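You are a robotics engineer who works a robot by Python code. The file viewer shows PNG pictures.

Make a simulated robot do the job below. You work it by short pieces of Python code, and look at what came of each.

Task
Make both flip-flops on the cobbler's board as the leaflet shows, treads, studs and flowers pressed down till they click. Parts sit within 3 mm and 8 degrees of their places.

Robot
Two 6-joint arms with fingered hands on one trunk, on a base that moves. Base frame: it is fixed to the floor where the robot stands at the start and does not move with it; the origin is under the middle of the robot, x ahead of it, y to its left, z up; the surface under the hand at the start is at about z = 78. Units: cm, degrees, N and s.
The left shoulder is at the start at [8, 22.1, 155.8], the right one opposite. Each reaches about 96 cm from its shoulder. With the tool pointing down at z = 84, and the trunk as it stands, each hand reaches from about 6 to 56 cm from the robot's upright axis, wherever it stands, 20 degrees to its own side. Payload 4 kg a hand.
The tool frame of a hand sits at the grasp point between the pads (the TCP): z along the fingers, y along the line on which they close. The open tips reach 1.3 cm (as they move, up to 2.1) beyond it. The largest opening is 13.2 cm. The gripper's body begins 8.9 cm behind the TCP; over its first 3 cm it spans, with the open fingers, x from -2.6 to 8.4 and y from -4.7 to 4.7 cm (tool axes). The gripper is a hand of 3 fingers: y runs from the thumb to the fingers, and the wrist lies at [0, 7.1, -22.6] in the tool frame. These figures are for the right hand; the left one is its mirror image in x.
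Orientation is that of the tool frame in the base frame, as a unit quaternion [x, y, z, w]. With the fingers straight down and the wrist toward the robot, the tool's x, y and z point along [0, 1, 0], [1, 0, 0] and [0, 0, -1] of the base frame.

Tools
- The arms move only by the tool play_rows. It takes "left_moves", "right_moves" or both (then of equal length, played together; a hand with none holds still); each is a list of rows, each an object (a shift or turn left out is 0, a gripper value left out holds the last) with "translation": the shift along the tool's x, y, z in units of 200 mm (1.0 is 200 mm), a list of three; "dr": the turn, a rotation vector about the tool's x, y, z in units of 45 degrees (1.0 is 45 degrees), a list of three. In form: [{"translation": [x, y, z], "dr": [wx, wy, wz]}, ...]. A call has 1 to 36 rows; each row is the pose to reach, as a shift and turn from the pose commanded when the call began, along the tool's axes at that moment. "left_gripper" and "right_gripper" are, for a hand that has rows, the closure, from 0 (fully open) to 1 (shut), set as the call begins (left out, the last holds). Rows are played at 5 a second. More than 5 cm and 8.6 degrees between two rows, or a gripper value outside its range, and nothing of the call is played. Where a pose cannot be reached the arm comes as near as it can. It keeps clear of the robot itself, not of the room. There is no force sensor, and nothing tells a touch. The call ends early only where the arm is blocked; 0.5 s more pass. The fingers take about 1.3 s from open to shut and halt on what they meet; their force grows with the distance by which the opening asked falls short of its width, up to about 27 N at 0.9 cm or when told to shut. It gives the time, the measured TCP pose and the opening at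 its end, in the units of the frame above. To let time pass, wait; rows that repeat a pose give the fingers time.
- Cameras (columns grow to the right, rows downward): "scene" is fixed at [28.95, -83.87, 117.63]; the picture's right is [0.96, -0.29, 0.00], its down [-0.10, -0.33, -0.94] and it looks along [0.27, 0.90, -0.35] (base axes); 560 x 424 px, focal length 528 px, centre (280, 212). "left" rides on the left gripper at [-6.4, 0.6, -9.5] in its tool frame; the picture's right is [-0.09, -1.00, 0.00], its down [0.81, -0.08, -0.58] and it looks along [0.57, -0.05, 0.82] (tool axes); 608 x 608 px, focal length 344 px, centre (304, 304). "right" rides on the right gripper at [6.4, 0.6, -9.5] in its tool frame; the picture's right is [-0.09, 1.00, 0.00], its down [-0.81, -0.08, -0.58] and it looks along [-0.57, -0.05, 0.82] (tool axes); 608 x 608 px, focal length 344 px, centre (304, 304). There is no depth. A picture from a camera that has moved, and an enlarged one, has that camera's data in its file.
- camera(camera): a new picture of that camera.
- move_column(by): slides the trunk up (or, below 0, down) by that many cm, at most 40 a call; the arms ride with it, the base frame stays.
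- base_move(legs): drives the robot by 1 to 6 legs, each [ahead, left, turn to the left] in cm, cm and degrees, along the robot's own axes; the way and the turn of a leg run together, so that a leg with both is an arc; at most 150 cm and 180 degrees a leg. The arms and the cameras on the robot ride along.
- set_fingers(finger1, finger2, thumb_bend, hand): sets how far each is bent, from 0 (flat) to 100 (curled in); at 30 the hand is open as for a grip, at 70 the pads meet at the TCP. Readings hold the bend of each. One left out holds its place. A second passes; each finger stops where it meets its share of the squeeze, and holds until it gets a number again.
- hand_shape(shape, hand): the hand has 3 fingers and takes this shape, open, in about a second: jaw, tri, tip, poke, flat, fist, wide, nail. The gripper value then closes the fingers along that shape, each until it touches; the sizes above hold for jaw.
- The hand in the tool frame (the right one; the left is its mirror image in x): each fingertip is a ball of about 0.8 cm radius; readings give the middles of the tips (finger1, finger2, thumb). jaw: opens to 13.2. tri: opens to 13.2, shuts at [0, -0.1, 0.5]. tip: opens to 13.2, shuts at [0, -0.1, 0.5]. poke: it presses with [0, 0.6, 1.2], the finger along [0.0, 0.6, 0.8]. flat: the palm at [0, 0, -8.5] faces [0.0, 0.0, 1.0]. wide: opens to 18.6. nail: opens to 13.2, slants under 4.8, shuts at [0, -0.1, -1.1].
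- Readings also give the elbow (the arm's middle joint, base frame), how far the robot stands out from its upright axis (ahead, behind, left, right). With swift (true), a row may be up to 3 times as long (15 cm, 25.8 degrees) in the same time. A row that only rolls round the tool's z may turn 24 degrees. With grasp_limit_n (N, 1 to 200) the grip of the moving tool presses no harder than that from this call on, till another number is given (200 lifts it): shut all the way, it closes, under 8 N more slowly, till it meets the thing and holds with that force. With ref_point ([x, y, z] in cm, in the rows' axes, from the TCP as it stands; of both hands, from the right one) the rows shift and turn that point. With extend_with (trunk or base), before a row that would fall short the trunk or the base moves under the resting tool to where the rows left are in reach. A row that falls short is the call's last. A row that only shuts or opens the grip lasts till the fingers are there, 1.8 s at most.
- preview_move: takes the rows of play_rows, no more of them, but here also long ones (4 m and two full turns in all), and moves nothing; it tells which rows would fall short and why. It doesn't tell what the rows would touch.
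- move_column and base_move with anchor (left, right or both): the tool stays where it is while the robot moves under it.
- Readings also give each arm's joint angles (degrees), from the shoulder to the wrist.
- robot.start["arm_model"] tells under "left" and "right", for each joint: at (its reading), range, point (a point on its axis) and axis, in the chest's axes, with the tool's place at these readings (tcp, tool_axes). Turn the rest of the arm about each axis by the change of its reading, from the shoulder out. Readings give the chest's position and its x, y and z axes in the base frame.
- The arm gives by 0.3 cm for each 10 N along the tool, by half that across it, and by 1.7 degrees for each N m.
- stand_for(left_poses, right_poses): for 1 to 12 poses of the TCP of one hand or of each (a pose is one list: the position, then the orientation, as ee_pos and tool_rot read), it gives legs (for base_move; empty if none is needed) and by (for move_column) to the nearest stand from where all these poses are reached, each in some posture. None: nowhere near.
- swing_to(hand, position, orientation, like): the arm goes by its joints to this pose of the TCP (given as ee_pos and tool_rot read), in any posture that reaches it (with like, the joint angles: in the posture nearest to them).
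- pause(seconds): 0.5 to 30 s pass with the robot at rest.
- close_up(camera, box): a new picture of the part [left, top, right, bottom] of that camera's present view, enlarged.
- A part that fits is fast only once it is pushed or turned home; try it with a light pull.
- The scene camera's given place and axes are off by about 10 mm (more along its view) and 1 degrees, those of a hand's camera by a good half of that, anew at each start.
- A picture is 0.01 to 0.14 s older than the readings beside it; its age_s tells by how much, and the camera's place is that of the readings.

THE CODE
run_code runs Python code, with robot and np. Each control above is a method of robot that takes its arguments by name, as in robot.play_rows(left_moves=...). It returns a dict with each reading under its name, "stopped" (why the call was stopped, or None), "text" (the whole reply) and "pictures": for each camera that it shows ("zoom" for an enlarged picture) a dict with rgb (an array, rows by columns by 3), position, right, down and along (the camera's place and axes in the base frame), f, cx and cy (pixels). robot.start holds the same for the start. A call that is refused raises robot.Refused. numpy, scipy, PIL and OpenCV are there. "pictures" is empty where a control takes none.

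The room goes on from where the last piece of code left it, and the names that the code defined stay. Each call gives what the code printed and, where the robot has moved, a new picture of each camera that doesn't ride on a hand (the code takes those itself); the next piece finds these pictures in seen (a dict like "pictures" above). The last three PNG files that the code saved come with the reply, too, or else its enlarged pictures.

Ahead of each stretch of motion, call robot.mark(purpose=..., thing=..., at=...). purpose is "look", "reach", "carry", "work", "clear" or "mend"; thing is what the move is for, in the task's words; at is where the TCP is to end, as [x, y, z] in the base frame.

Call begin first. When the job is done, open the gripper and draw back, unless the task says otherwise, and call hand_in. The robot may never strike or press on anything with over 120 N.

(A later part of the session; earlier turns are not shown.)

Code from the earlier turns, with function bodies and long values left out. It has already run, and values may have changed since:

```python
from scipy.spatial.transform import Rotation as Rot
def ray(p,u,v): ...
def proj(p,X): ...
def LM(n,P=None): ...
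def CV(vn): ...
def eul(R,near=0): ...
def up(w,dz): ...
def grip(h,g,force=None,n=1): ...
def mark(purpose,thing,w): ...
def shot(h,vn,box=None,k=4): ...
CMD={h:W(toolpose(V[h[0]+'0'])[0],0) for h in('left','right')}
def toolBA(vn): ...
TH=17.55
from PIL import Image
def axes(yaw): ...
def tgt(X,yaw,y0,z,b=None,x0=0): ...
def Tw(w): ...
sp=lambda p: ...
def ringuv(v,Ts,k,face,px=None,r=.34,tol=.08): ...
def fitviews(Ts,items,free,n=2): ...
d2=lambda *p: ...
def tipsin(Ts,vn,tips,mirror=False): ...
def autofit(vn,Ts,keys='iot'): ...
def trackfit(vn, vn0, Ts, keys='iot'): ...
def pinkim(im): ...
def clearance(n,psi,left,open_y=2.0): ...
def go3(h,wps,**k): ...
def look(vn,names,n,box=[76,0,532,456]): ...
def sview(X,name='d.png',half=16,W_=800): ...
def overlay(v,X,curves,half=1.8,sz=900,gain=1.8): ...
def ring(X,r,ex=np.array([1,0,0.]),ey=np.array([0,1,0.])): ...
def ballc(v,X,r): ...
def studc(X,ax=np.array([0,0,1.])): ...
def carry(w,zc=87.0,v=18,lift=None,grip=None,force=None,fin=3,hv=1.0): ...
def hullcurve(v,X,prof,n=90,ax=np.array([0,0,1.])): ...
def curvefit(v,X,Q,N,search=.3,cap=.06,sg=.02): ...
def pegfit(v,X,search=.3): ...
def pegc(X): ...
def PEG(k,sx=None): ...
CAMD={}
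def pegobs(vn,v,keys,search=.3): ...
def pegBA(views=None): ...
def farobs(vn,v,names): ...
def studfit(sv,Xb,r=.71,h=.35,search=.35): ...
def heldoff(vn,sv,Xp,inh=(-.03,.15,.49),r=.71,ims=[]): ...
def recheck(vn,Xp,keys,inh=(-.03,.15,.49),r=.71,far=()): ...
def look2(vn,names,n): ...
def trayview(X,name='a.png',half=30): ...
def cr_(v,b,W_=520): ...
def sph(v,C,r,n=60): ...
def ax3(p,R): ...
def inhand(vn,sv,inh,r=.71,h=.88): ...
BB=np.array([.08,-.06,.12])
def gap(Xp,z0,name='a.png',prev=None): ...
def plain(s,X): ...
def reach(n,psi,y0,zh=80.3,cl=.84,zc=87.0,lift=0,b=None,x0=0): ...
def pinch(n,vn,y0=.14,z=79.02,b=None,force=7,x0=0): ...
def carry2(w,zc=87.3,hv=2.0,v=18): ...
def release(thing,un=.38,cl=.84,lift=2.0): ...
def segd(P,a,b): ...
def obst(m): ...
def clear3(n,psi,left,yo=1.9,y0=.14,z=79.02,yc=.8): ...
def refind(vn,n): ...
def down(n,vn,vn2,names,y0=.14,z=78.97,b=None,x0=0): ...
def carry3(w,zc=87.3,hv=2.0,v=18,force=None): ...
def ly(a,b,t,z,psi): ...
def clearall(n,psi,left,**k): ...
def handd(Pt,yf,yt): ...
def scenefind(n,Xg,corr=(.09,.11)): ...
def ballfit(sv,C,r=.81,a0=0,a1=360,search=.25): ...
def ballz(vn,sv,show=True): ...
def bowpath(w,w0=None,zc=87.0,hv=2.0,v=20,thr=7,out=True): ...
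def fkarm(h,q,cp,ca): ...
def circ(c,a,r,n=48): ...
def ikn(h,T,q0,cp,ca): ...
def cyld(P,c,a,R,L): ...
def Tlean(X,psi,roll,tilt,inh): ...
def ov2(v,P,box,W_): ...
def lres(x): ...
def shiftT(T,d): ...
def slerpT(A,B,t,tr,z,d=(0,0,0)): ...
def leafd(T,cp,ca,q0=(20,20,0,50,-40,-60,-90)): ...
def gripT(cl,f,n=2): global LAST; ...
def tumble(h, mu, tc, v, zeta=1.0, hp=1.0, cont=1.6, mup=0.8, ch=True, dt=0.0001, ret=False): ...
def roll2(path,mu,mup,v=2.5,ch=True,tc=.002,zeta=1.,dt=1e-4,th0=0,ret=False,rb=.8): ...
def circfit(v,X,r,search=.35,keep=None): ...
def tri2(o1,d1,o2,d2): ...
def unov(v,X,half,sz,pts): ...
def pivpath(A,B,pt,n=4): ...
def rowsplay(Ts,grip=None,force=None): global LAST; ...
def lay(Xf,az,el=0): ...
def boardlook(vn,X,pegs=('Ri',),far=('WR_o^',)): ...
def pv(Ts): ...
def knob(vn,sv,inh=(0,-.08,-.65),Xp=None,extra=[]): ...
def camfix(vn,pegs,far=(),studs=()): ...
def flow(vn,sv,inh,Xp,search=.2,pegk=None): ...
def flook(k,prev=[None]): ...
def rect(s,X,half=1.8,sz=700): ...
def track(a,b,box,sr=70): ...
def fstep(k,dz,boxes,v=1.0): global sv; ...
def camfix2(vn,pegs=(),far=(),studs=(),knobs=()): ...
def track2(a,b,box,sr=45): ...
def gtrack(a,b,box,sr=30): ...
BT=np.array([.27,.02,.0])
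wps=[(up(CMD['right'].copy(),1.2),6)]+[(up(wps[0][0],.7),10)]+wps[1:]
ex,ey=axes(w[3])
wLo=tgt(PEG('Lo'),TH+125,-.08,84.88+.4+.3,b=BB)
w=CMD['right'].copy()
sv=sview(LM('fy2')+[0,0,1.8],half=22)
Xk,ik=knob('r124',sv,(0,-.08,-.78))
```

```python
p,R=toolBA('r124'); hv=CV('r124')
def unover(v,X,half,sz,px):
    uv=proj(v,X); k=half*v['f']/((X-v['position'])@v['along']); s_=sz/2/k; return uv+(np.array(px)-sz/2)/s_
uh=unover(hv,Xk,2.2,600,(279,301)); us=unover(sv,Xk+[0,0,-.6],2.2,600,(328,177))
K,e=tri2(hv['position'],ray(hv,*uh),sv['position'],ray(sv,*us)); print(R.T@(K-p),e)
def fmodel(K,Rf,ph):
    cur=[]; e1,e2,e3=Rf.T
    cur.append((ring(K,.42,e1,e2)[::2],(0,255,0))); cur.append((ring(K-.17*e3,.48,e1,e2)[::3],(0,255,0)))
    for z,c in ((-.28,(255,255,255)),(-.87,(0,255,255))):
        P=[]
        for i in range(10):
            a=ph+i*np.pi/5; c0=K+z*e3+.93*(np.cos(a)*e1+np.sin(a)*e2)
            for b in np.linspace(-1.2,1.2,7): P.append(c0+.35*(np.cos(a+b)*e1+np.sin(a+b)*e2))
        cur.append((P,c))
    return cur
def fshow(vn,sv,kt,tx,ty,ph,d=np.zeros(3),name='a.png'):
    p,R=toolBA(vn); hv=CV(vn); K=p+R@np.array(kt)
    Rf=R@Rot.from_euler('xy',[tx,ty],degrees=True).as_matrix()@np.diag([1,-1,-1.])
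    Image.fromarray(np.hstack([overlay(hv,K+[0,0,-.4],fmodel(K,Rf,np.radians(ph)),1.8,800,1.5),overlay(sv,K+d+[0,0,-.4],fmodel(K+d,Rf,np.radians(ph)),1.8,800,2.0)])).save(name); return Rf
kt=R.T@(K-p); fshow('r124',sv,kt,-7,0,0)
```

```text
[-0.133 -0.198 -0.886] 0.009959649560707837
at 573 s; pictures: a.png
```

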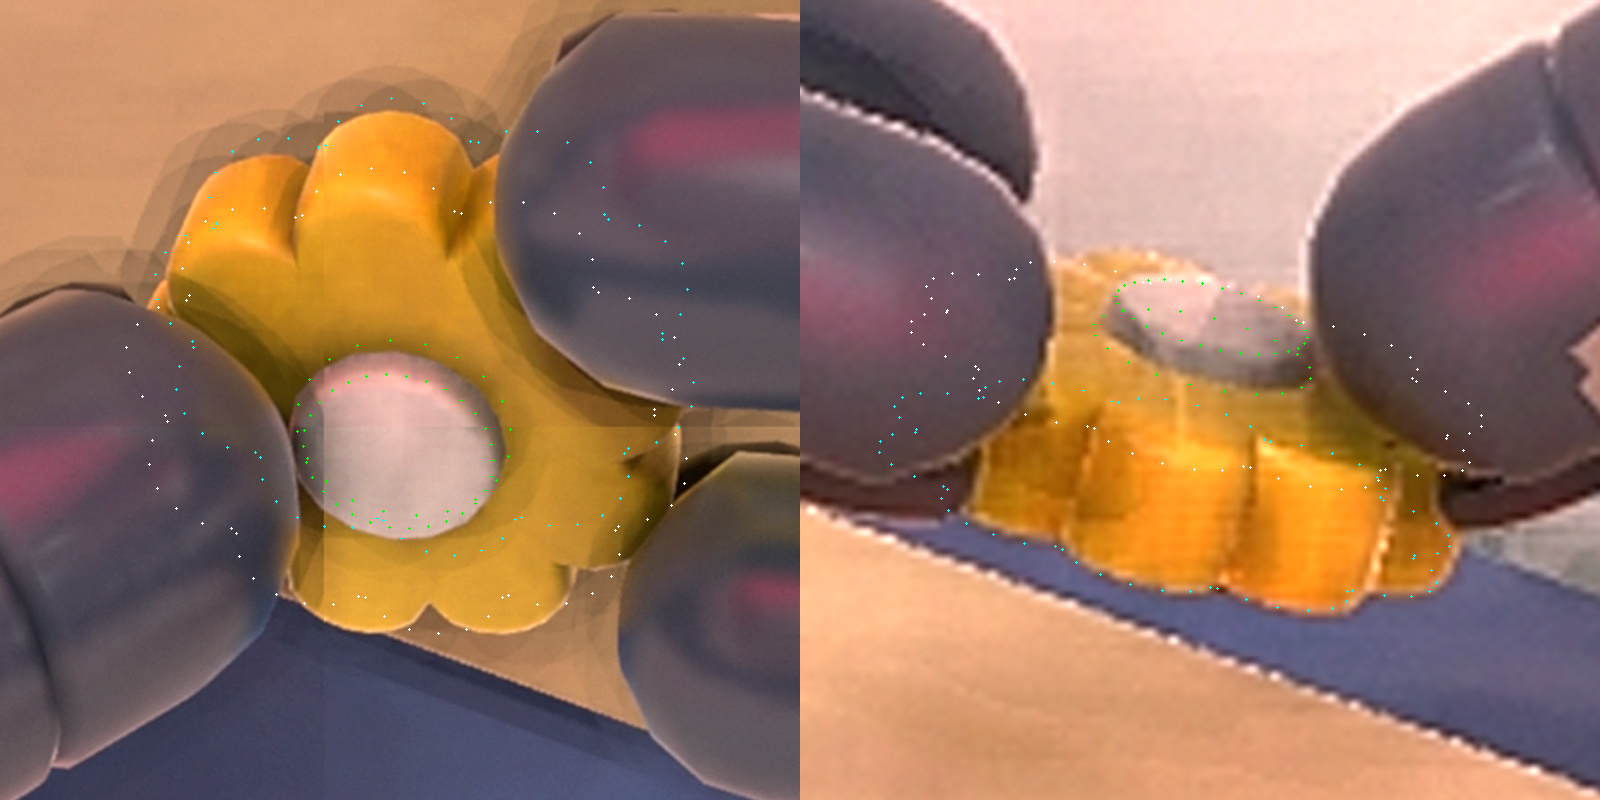

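```python
R0=Tw(np.r_[0,0,0,TH+125,0,0])[:3,:3]; Rt=R0@Rot.from_euler('x',6.5,degrees=True).as_matrix()
e=eul(Rt,TH+125); print(e)
hub=kt+1.06*Rot.from_euler('x',-7,degrees=True).as_matrix()@np.array([0,0,1.]); print(hub)
hub=hub+np.array([.03,0,.05])
bL=np.array([.10,-.04,.07])
wLo=np.r_[PEG('Lo')+[0,0,.35]-Rt@hub-bL,e]; print(wLo, np.abs(Tw(wLo)[:3,:3]-Rt).max())
print('flower axis',(Rt@Rot.from_euler('x',-7,degrees=True).as_matrix()@np.array([0,0,-1.])).round(3))
wps=bowpath(wLo,thr=5,zc=87.2); print([a.round(1) for a,_ in wps]); Ts=go3('right',wps,wmax=40,dry=True)
for n in ('WL_t^',): print(n,(Rt.T@(LM(n)+[0,0,.2]-(wLo[:3]+bL-[0,0,.45]))).round(2))
print('Li',(Rt.T@(PEG('Li')+[0,0,.55]-(wLo[:3]+bL-[0,0,.45]))).round(2))
```

```text
[142.55  -0.     6.5 ]
[-0.133 -0.069  0.166]
[ 49.166  17.143  85.369 142.55   -0.      6.5  ] 4.440892098500626e-16
flower axis [ 0.007 -0.005  1.   ]
bow 0 (7, 'q6')
[array([ 82.4,   1.3,  84. , 139.6,  -0. ,   1. ]), array([ 72.6,   6. ,  87.2, 140. ,  -0. ,   2.6]), array([ 62.9,  10.6,  87.2, 140.8,  -0. ,   4.2]), array([ 53.1,  15.3,  87.4, 142. ,  -0. ,   5.8]), array([ 49.2,  17.1,  87.4, 142.5,  -0. ,   6.5]), array([ 49.2,  17.1,  85.4, 142.5,  -0. ,   6.5])]
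20 rows every row is in reach (7, 'q6')
WL_t^ [-1.34 -6.15  0.9 ]
Li [ 4.   -5.22  0.15]
at 573 s; pictures: scene
```

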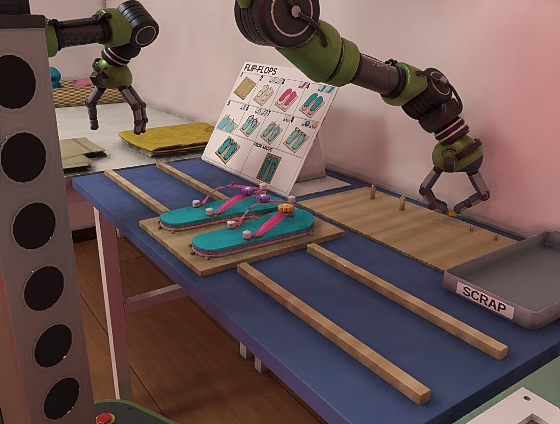

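```python
mark('carry','yellow flower',wLo)
go3('right',wps,wmax=40)
shot('right','r125'); hv=CV('r125')
sv=sview(PEG('Lo')+[0,0,.5],half=26)
Image.fromarray(hv['rgb']).resize((1000,1000)).save('b.png')
```

```text
20 rows every row is in reach (7, 'q6')
right t 578.2 stop None meas-cmd [ 0.05 -0.11 -0.11] [ 0.19  0.09 -0.24] open 1.22 [[1.19, 1.02, -1.09], [-1.14, 1.49, -1.11], [0.05, -1.5, -1.27]] [-39.0, -12.8, 0.0, 96.8, -41.1, -106.0, -64.6]
r125 cam-derived pose - cmd [ 0.1  -0.    0.02 -0.15 -0.16 -0.19]
at 578 s; pictures: scene, d.png, b.png
```

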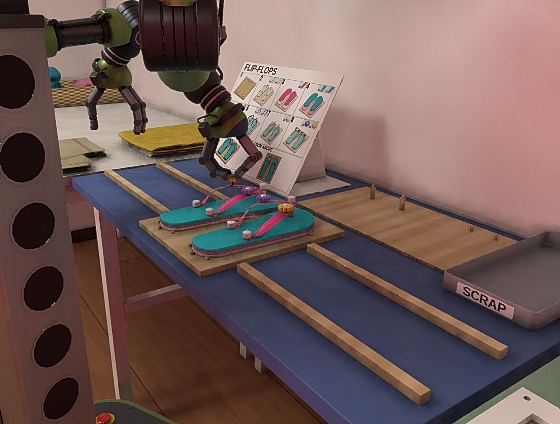

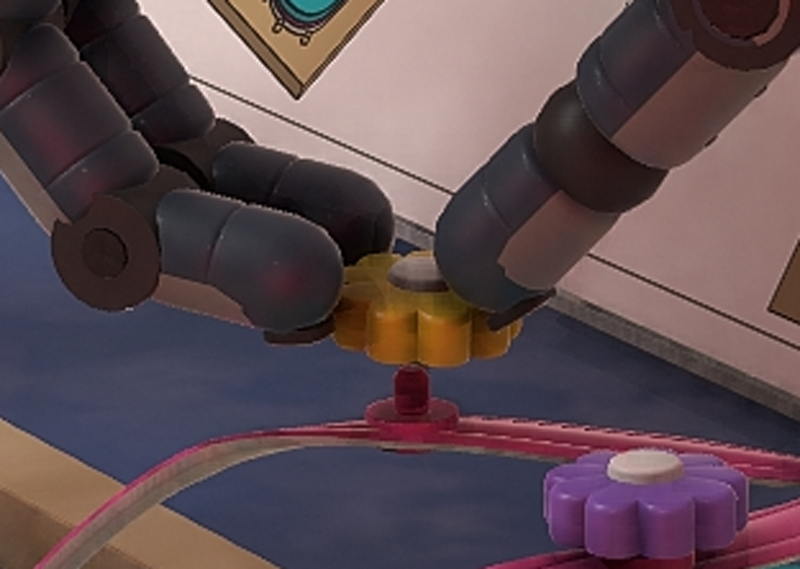

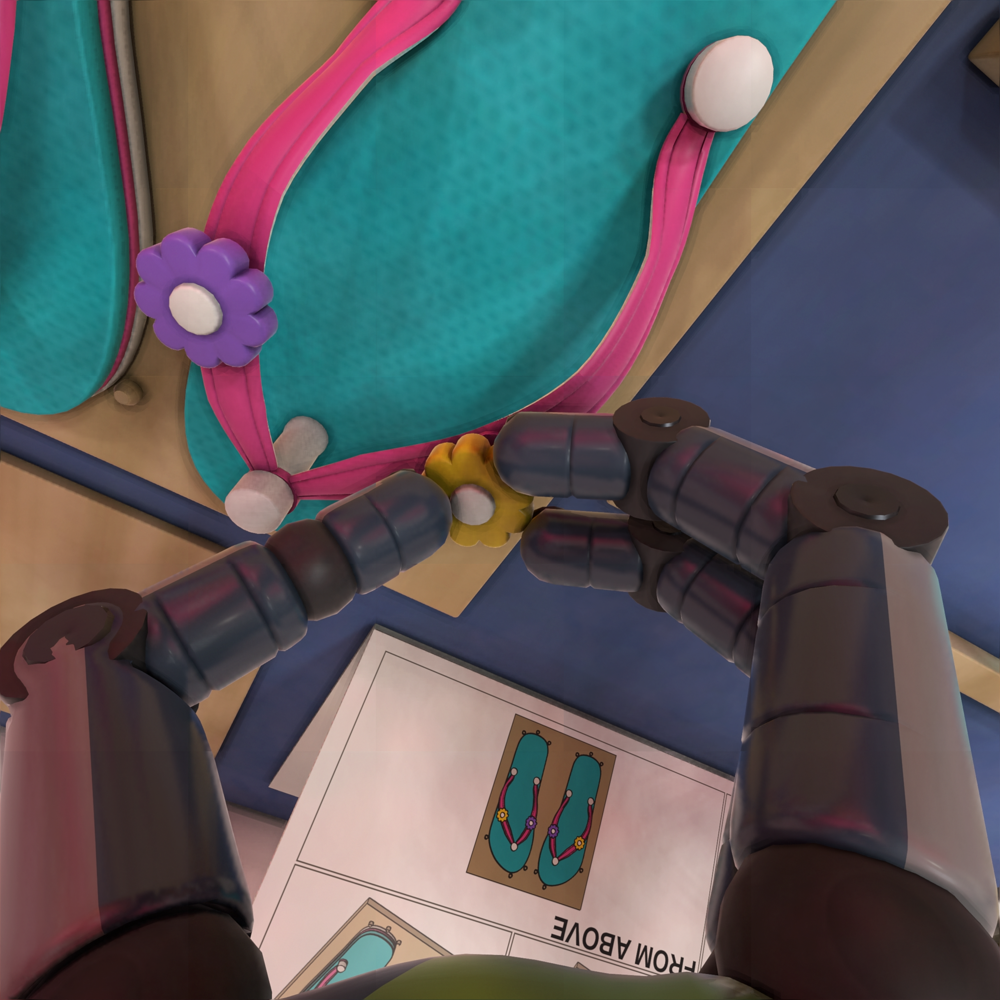

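```python
camfix2('r125',studs=('WL_o^','WL_t^'),knobs=('Li',))
d=CAMD['r125']; p,R=toolBA('r125'); hv=CV('r125')
Rf=fshow('r125',sv,kt+[-.08,0,0],-7,0,0,d)
Image.fromarray(overlay(sv,PEG('Lo')+[0,0,.2],[(ring(PEG('Lo')+[0,0,-.6],.6)[::2],(255,255,0)),(ring(PEG('Lo')+[0,0,-.6],.24)[::4],(255,255,0))],1.6,1000,2.2)).save('c.png')
```

```text
knob Li [-0.12  0.22  0.04]; WL_o^ [-0.02  0.05  0.01]; WL_t^ [-0.05  0.06 -0.  ]; SX [ 0.   -0.1  -0.02  0.32  0.05 -0.03 -0.02 -0.56] bad [('r125', 'X', array([-3. , -1.8]))]
bias [ 0.12 -0.09  0.07] CAMD [ 0.02 -0.08  0.05]
at 578 s; pictures: a.png, c.png
```

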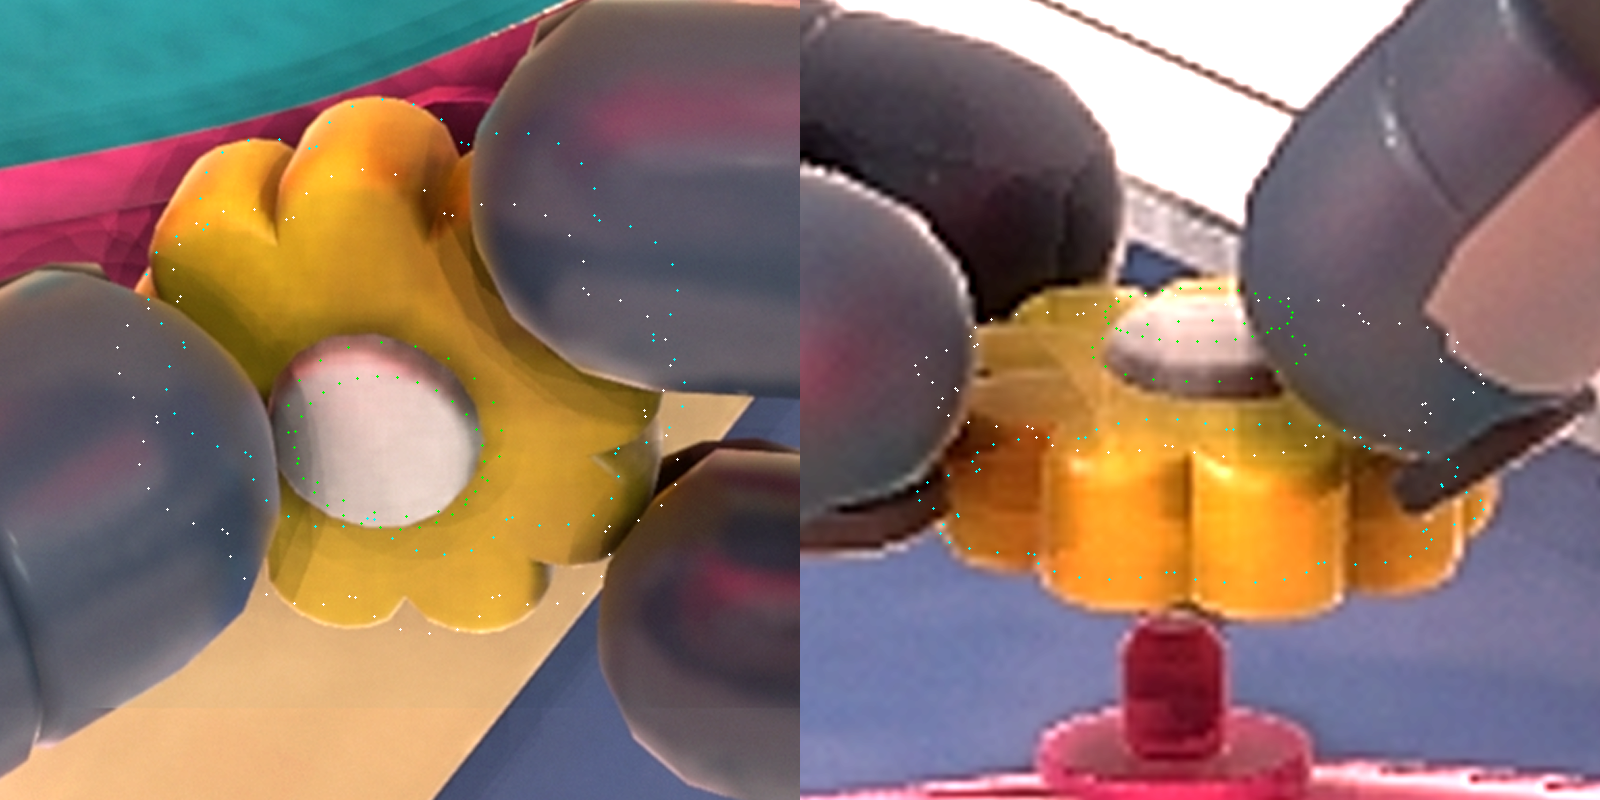

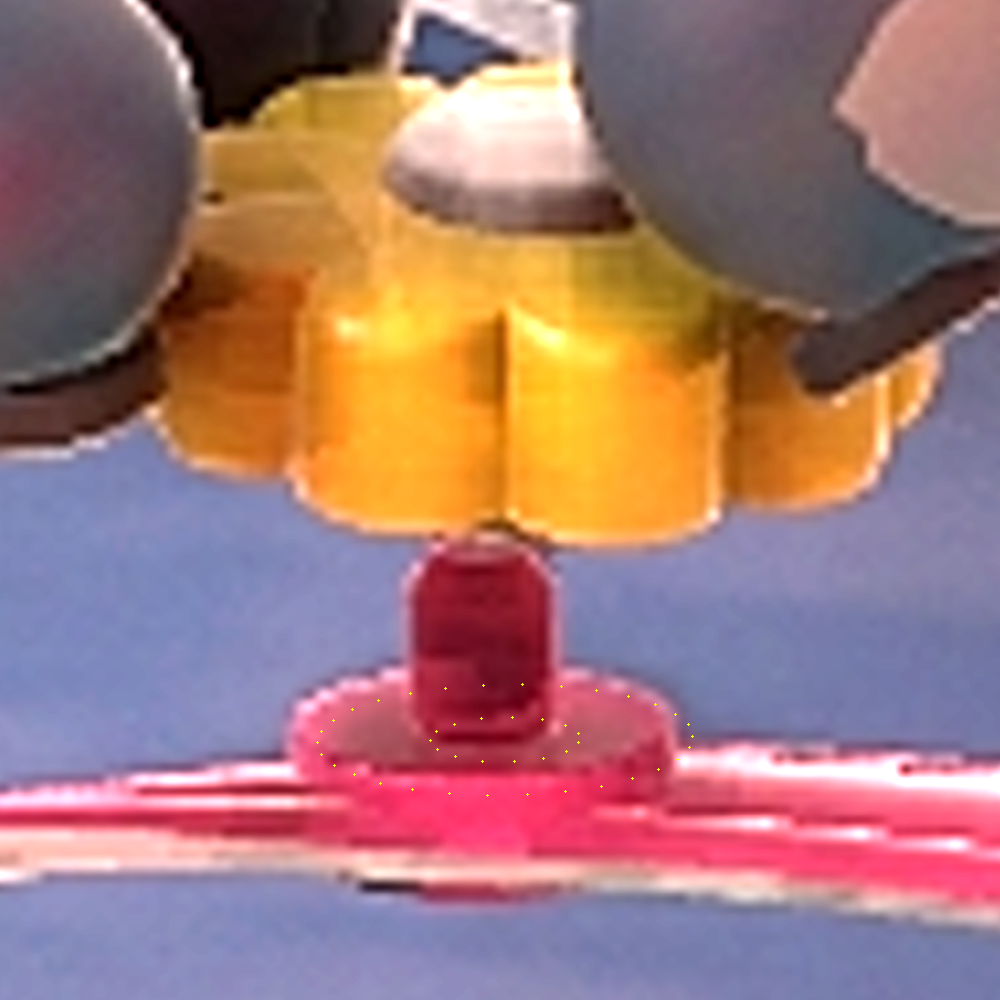

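```python
kt2=np.array([-.21,-.27,-.81]); Rf=fshow('r125',sv,kt2,-7,0,0,d)
K=p+d+R@kt2; Pa=PEG('Lo')+[-.05,.10,.02]
al=(Pa-sv['position']); al[2]=0; al/=np.linalg.norm(al); ri=np.array([al[1],-al[0],0])
off=K-Pa; print(off.round(2),'right %.2f along %.2f'%(off@ri,off@al))
```

```text
[ 0.2  -0.12  1.38] right 0.22 along -0.07
at 578 s; pictures: a.png
```

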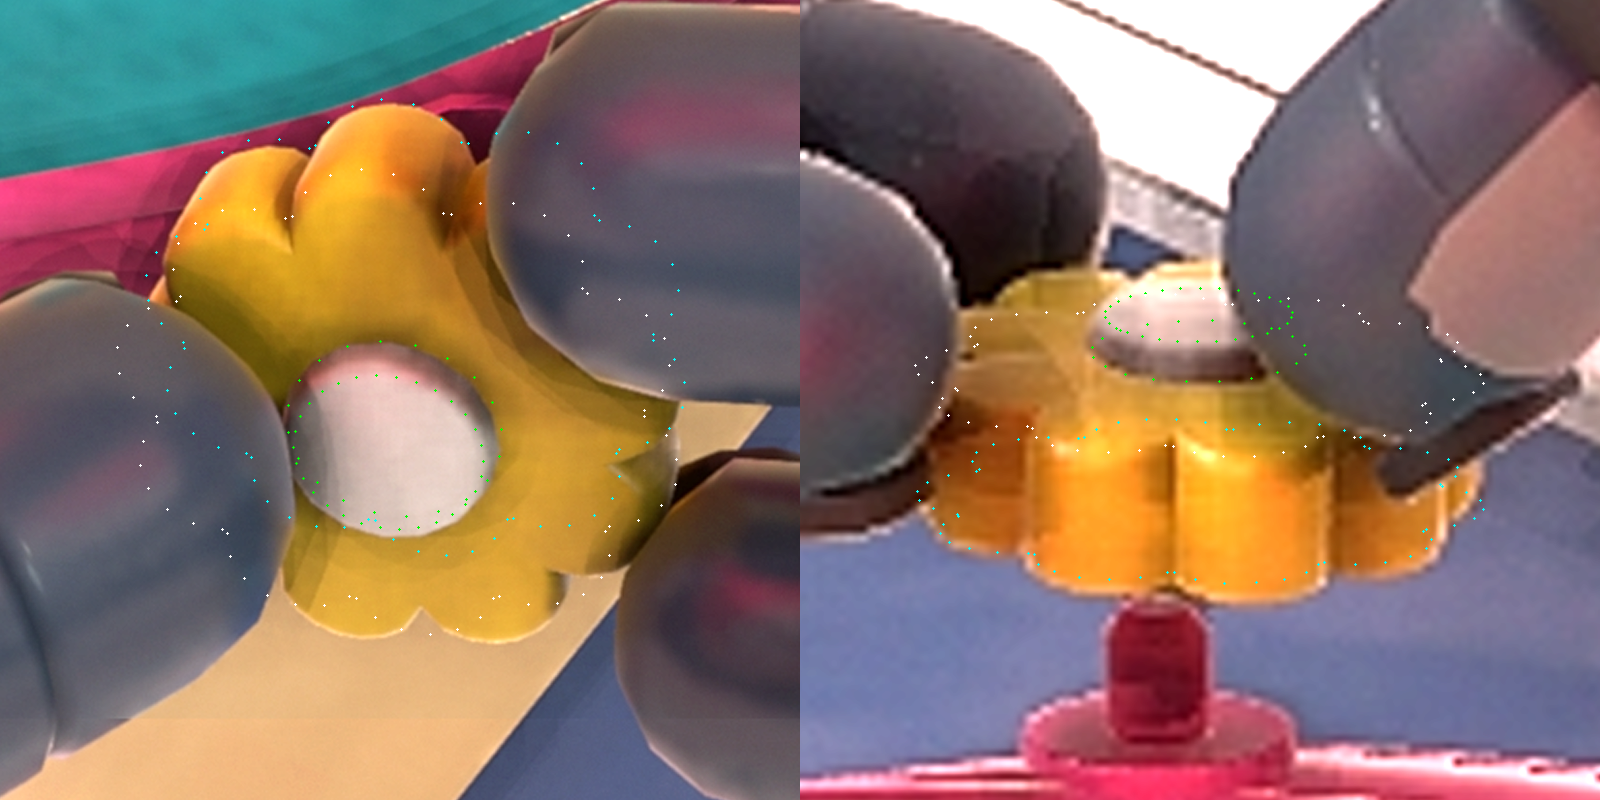

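```python
w1=CMD['right'].copy(); w1[:3]+=-.19*ri+.03*al+[0,0,-.08]; w2=up(w1,-.52)
mark('carry','yellow flower',w2)
go3('right',[(w1,.6),(w2,1.0)])
sv=flook('Lo'); F0=rect(sv,PEG('Lo'))
```

```text
7 rows every row is in reach (9, 'q6')
right t 579.9 stop None meas-cmd [ 0.06 -0.01  0.15] [ 0.19  0.09 -0.24] open 1.18 [[1.19, 1.02, -1.09], [-1.14, 1.49, -1.11], [0.05, -1.5, -1.27]] [-39.4, -12.5, 0.0, 95.7, -40.8, -105.6, -63.7]
at 580 s; pictures: scene, d.png, a.png
```

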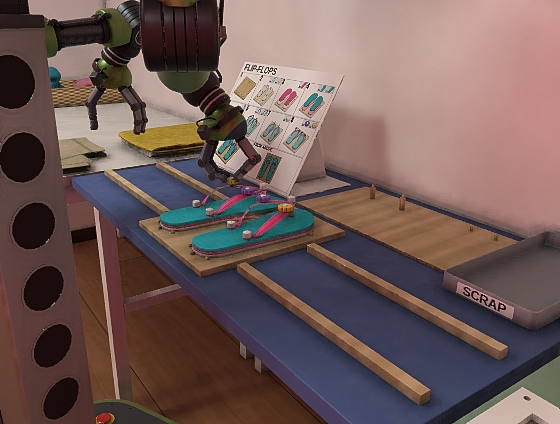

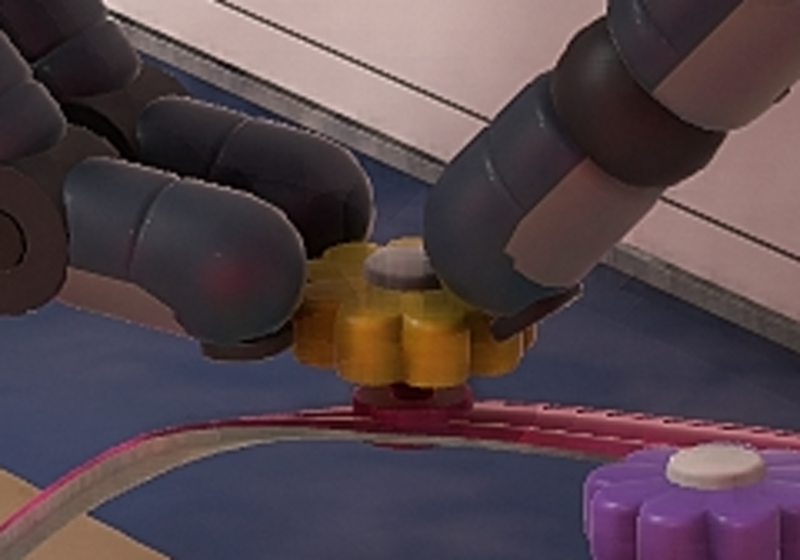

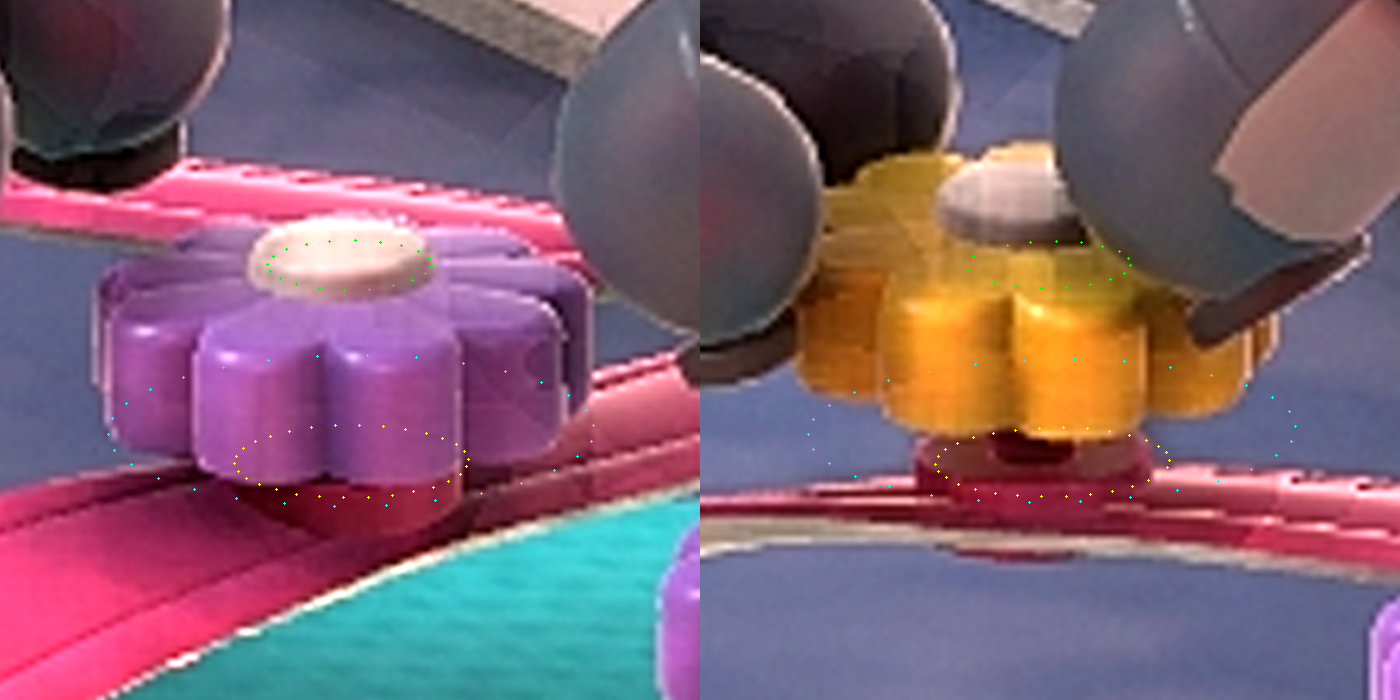

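```python
BX={'flower':(170,280,460,450),'strap':(200,535,470,590),'thumb':(370,30,650,280),'f1':(0,70,130,330)}
mark('work','yellow flower',up(CMD['right'].copy(),-.98))
fstep('Lo',-.98,BX,v=1.2)
Image.fromarray(np.hstack([gap(LM(n),-.6)[1] for n in ('WL_o^','WL_i^','WL_t^')])).save('c.png')
```

```text
7 rows every row is in reach (10, 'q6')
right t 581.6 stop None meas-cmd [ 0.24 -0.1   0.55] [ 0.29 -0.11 -0.22] open 1.2 [[1.19, 1.02, -1.09], [-1.2, 1.41, -1.21], [0.0, -1.2, -1.5]] [-39.3, -12.2, 0.0, 94.3, -40.8, -104.8, -63.0]
cmd z 83.79 meas-cmd 0.55 flower [0.026 0.27 ] q0.86 | strap [0.067 0.028] q0.90 | thumb [-0.221  0.38 ] q0.88 | f1 [0.    0.386] q0.37
at 582 s; pictures: scene, a.png, d.png, c.png
```

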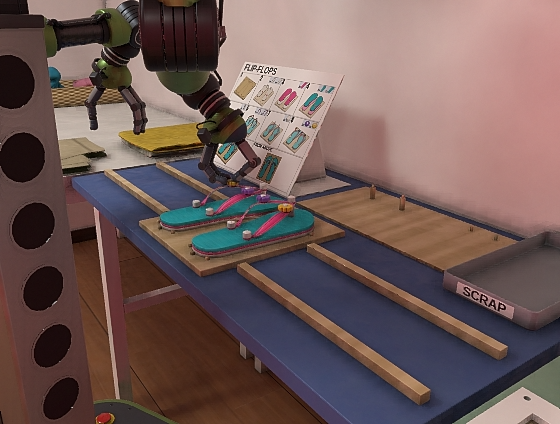

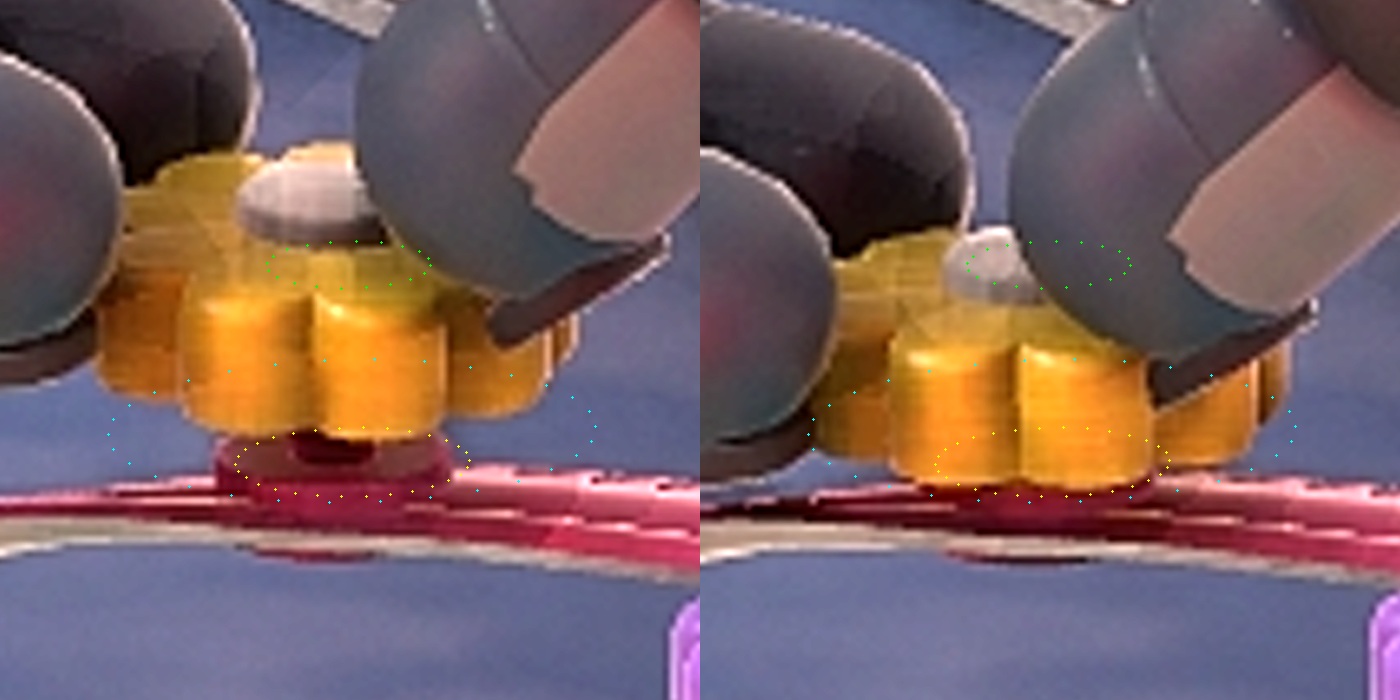

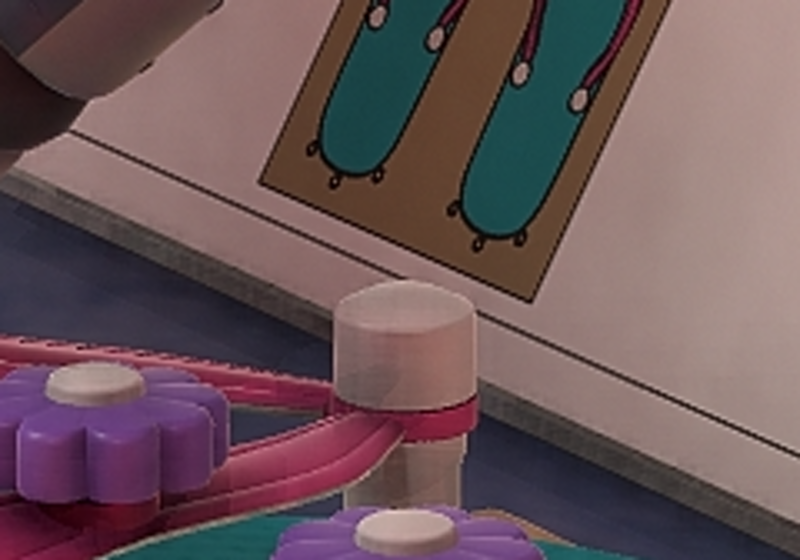

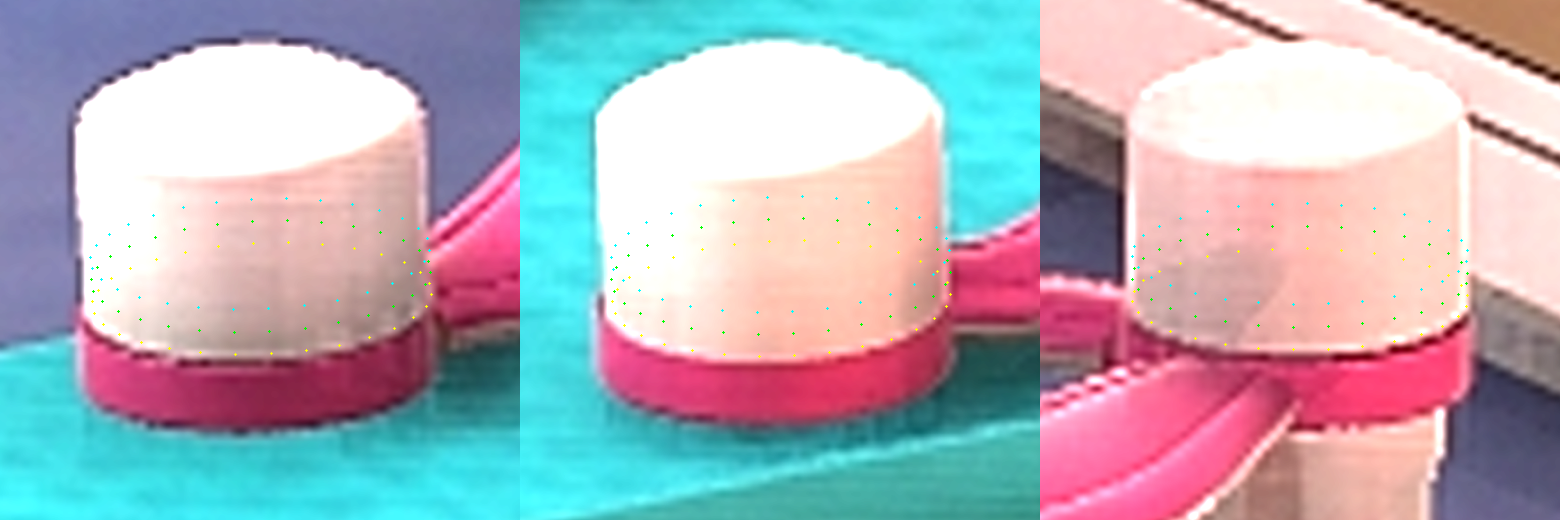

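```python
w=CMD['right'].copy()
wt=tgt(Pa+.04*ri,TH+125,-.06,84.72,b=np.array([.11,-.07,.07])); print(w,wt)
mark('work','yellow flower',wt)
go3('right',[(up(w,.48),1.5)]); grip('right',.8,7); go3('right',[(wt,1.0)],wmax=15)
fstep('Lo',0,BX); F0=rect(sv,PEG('Lo'))
shot('right','r126'); p,R=toolBA('r126'); Image.fromarray(overlay(CV('r126'),p+R@np.array([0,0,-.4]),[],2.6,800,1.6)).save('b.png')
```

```text
[ 48.987  17.212  83.789 142.55   -0.      6.5  ] [ 49.234  17.326  84.65  142.55    0.      0.   ]
5 rows every row is in reach (10, 'q6')
right t 583.2 stop None meas-cmd [ 0.11 -0.12  0.12] [ 0.19  0.09 -0.24] open 1.03 [[1.19, 1.02, -1.09], [-1.19, 1.38, -1.11], [0.0, -1.23, -1.36]] [-39.3, -12.3, 0.0, 94.7, -40.8, -105.0, -63.3]
right t 584.2 stop None meas [ 49.12  17.07  84.36 142.31  -0.1    6.31] -cmd [ 0.13 -0.14  0.09 -0.24 -0.1  -0.19] open 2.64 tips [[1.2, 2.1, -1.04], [-1.22, 2.11, -1.11], [-0.02, -2.29, -1.12]] q [-39.3, -12.3, 0.0, 94.6, -40.7, -104.9, -63.3] chest z 151.81
5 rows every row is in reach (11, 'q6')
right t 585.8 stop None meas-cmd [ 0.12 -0.03  0.04] [0.   0.26 0.07] open 2.64 [[1.2, 2.1, -1.04], [-1.22, 2.11, -1.11], [0.03, -2.2, -1.2]] [-34.3, -14.1, 0.0, 98.4, -36.5, -100.7, -67.5]
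cmd z 84.65 meas-cmd 0.04 flower [0.072 0.232] q0.68 | strap [0.113 0.   ] q0.95 | thumb [ 0.01  -0.165] q0.10 | f1 [0.    0.386] q-0.02
r126 cam-derived pose - cmd [ 0.19 -0.05  0.14  0.12  0.05 -0.09]
at 586 s; pictures: scene, d.png, a.png, b.png
```

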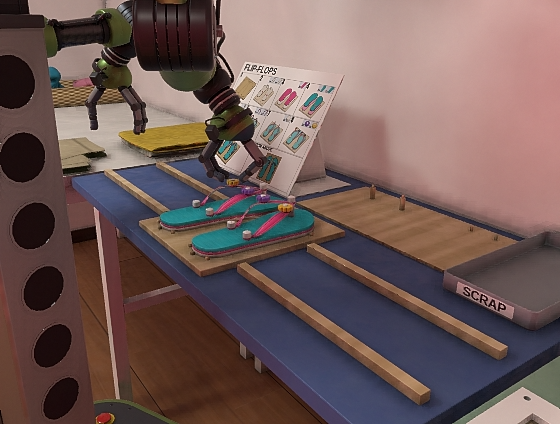

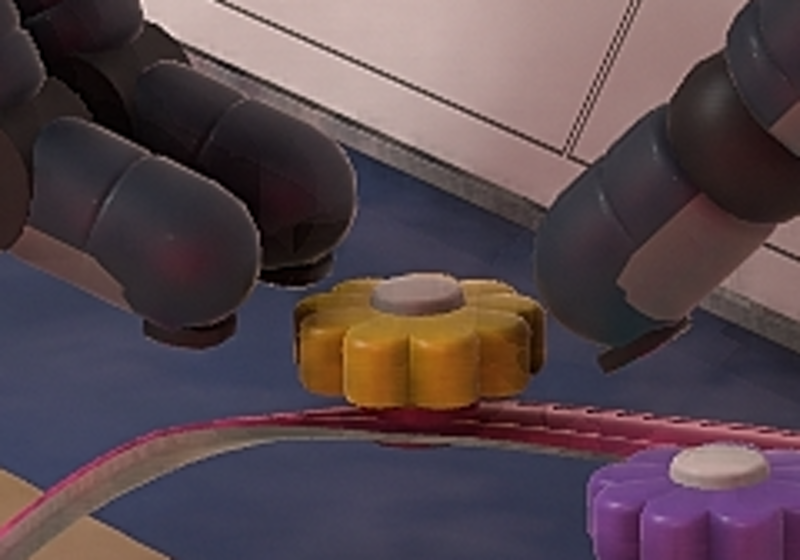

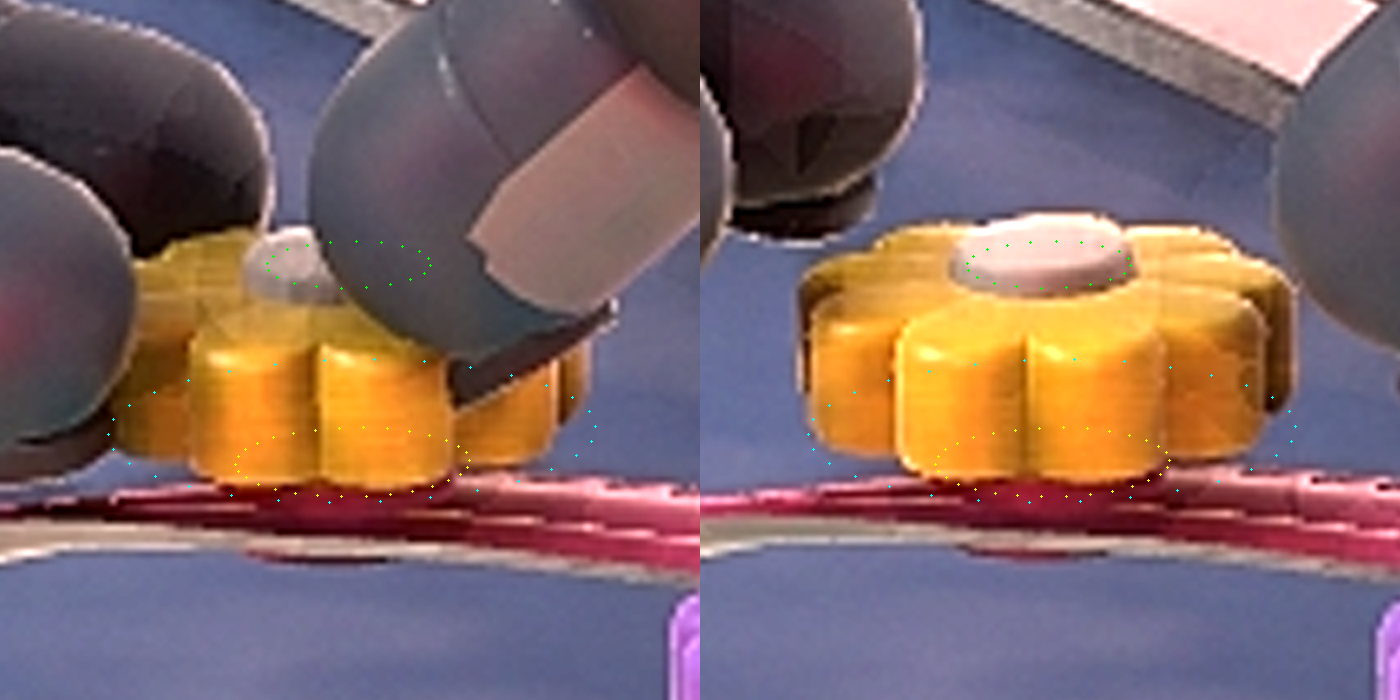

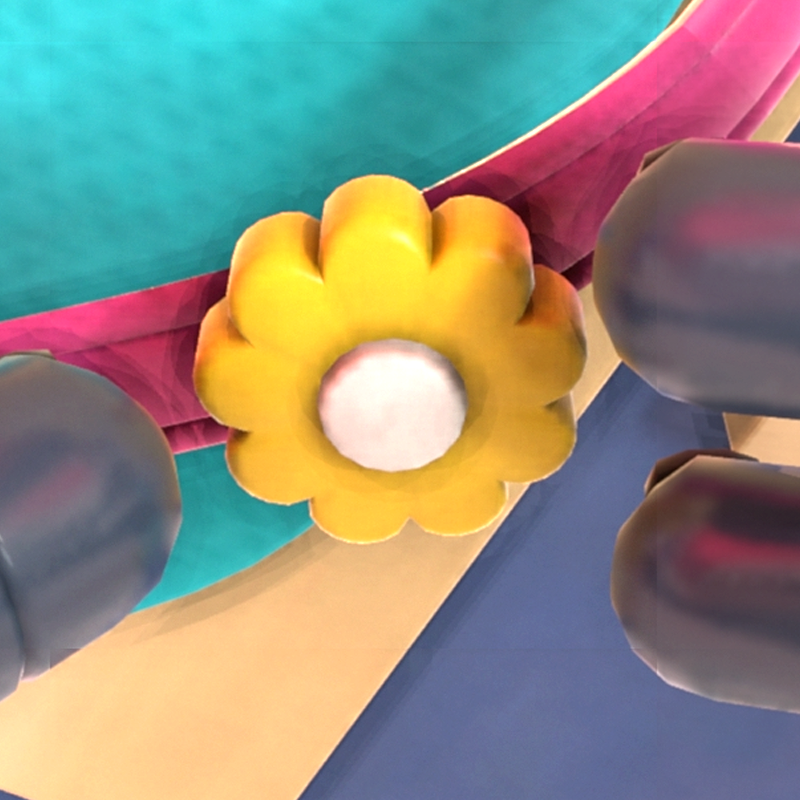

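```python
grip('right',1.0,2,2)
fstep('Lo',0,{}); F1=rect(sv,PEG('Lo'))
fstep('Lo',.32,{},v=.7); F2=rect(sv,PEG('Lo'))
for b in (F1,F2): print('button',*track2(F0,b,(230,535,440,585)),'knob',*track2(F0,b,(240,205,370,300),80),'front',*track2(F0,b,(190,330,470,495),80))
print('thumb',*track2(F1,F2,(470,60,690,300),90))
```

```text
right t 587.0 stop None meas [ 49.38  17.27  84.69 142.72   0.1   -0.05] -cmd [ 0.15 -0.06  0.04  0.17  0.1  -0.05] open 1.41 tips [[1.18, 1.58, -0.93], [-1.22, 1.51, -1.06], [0.01, -1.58, -1.16]] q [-34.3, -14.1, 0.0, 98.4, -36.6, -100.7, -67.5] chest z 151.82
cmd z 84.65 meas-cmd 0.04 
5 rows every row is in reach (14, 'q6')
right t 588.6 stop None meas-cmd [ 0.05 -0.15 -0.01] [0.   0.26 0.07] open 0.96 [[1.3, 1.26, -1.1], [-1.21, 1.27, -1.07], [-0.01, -1.3, -1.17]] [-34.4, -14.3, 0.0, 99.0, -36.6, -101.2, -67.7]
cmd z 84.97 meas-cmd -0.01 
button [1 3] 0.87 knob [16  2] 0.86 front [4 3] 0.91
button [-16   2] 0.86 knob [-12   3] 0.64 front [-6  5] 0.72
thumb [-55 -51] 0.9
at 589 s; pictures: scene, d.png, a.png
```

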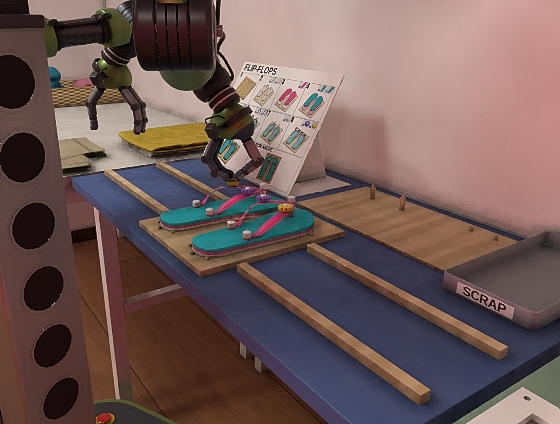

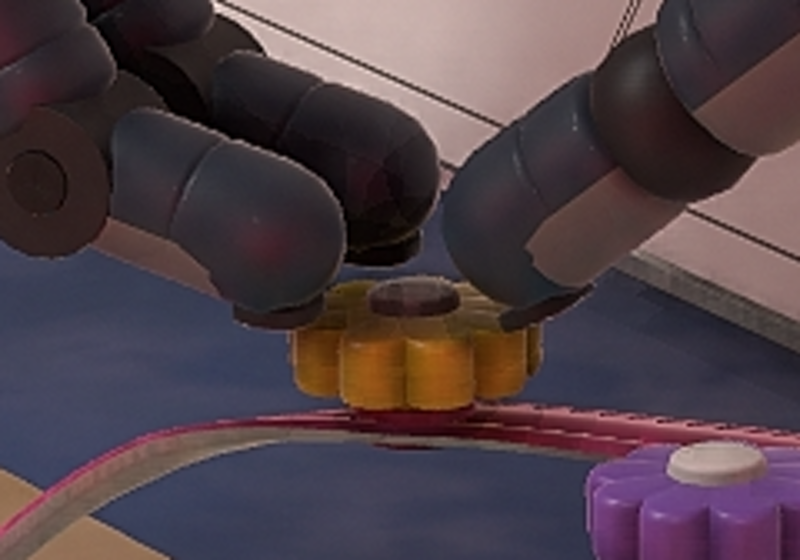

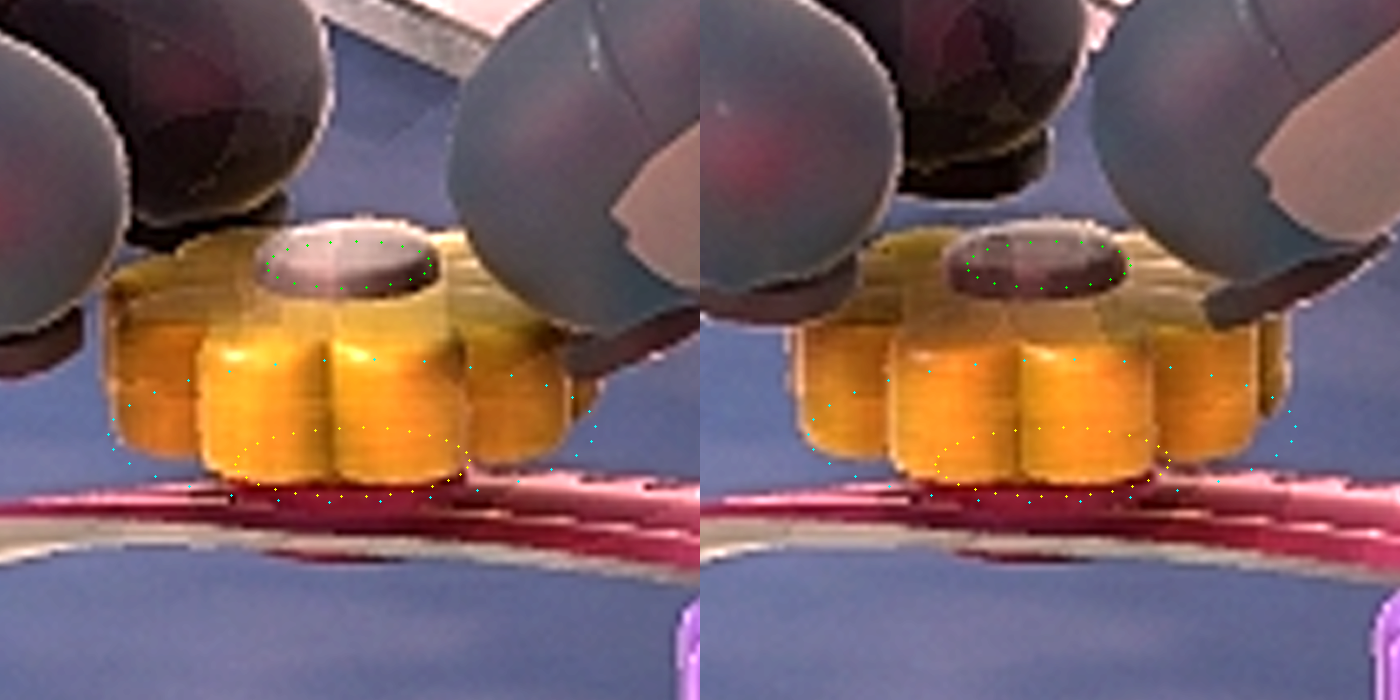

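```python
w=CMD['right'].copy(); w[2]=84.52
grip('right',.82,7); go3('right',[(w,1.2)]); grip('right',1.0,2,2)
fstep('Lo',0,{}); F1=rect(sv,PEG('Lo'))
fstep('Lo',.26,{},v=.6); F2=rect(sv,PEG('Lo'))
for b in (F1,F2): print('button',*track2(F0,b,(230,535,440,585)),'strapR',*track2(F0,b,(480,480,690,600)),'knob',*track2(F0,b,(240,205,370,300),80),'front',*track2(F0,b,(190,330,470,495),80))
print('thumb',*track2(F1,F2,(470,60,690,300),90))
```

```text
right t 589.6 stop None meas [ 49.28  17.19  84.95 142.72   0.15  -0.2 ] -cmd [ 0.05 -0.14 -0.02  0.17  0.15 -0.2 ] open 2.39 tips [[1.18, 2.03, -1.03], [-1.24, 2.05, -1.09], [0.03, -2.05, -1.19]] q [-34.5, -14.2, 0.0, 99.0, -36.6, -101.2, -67.7] chest z 151.82
5 rows every row is in reach (14, 'q6')
right t 590.9 stop None meas-cmd [ 0.01 -0.16  0.11] [0.   0.26 0.17] open 2.34 [[1.18, 2.03, -1.03], [-1.24, 2.05, -1.09], [0.03, -2.05, -1.19]] [-34.4, -14.1, 0.0, 98.2, -36.5, -100.6, -67.3]
right t 591.8 stop None meas [ 49.26  17.18  84.66 142.62   0.15  -0.2 ] -cmd [ 0.03 -0.15  0.14  0.07  0.15 -0.2 ] open 1.49 tips [[1.18, 1.58, -1.04], [-1.22, 1.48, -1.15], [-0.09, -1.66, -1.18]] q [-34.4, -14.1, 0.0, 98.2, -36.5, -100.6, -67.3] chest z 151.82
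cmd z 84.52 meas-cmd 0.14 
5 rows every row is in reach (14, 'q6')
right t 593.0 stop None meas-cmd [ 0.13 -0.12 -0.13] [0.   0.26 0.07] open 1.49 [[1.18, 1.53, -1.12], [-1.22, 1.48, -1.15], [0.03, -1.47, -1.24]] [-34.4, -14.2, 0.0, 98.5, -36.6, -100.8, -67.5]
cmd z 84.78 meas-cmd -0.13 
button [7 5] 0.86 strapR [-43   0] 0.91 knob [1 4] 0.86 front [-7  4] 0.94
button [11  0] 0.95 strapR [6 0] 0.97 knob [ 6 -3] 0.87 front [0 0] 0.94
thumb [-17 -34] 0.85
at 593 s; pictures: scene, d.png, a.png
```

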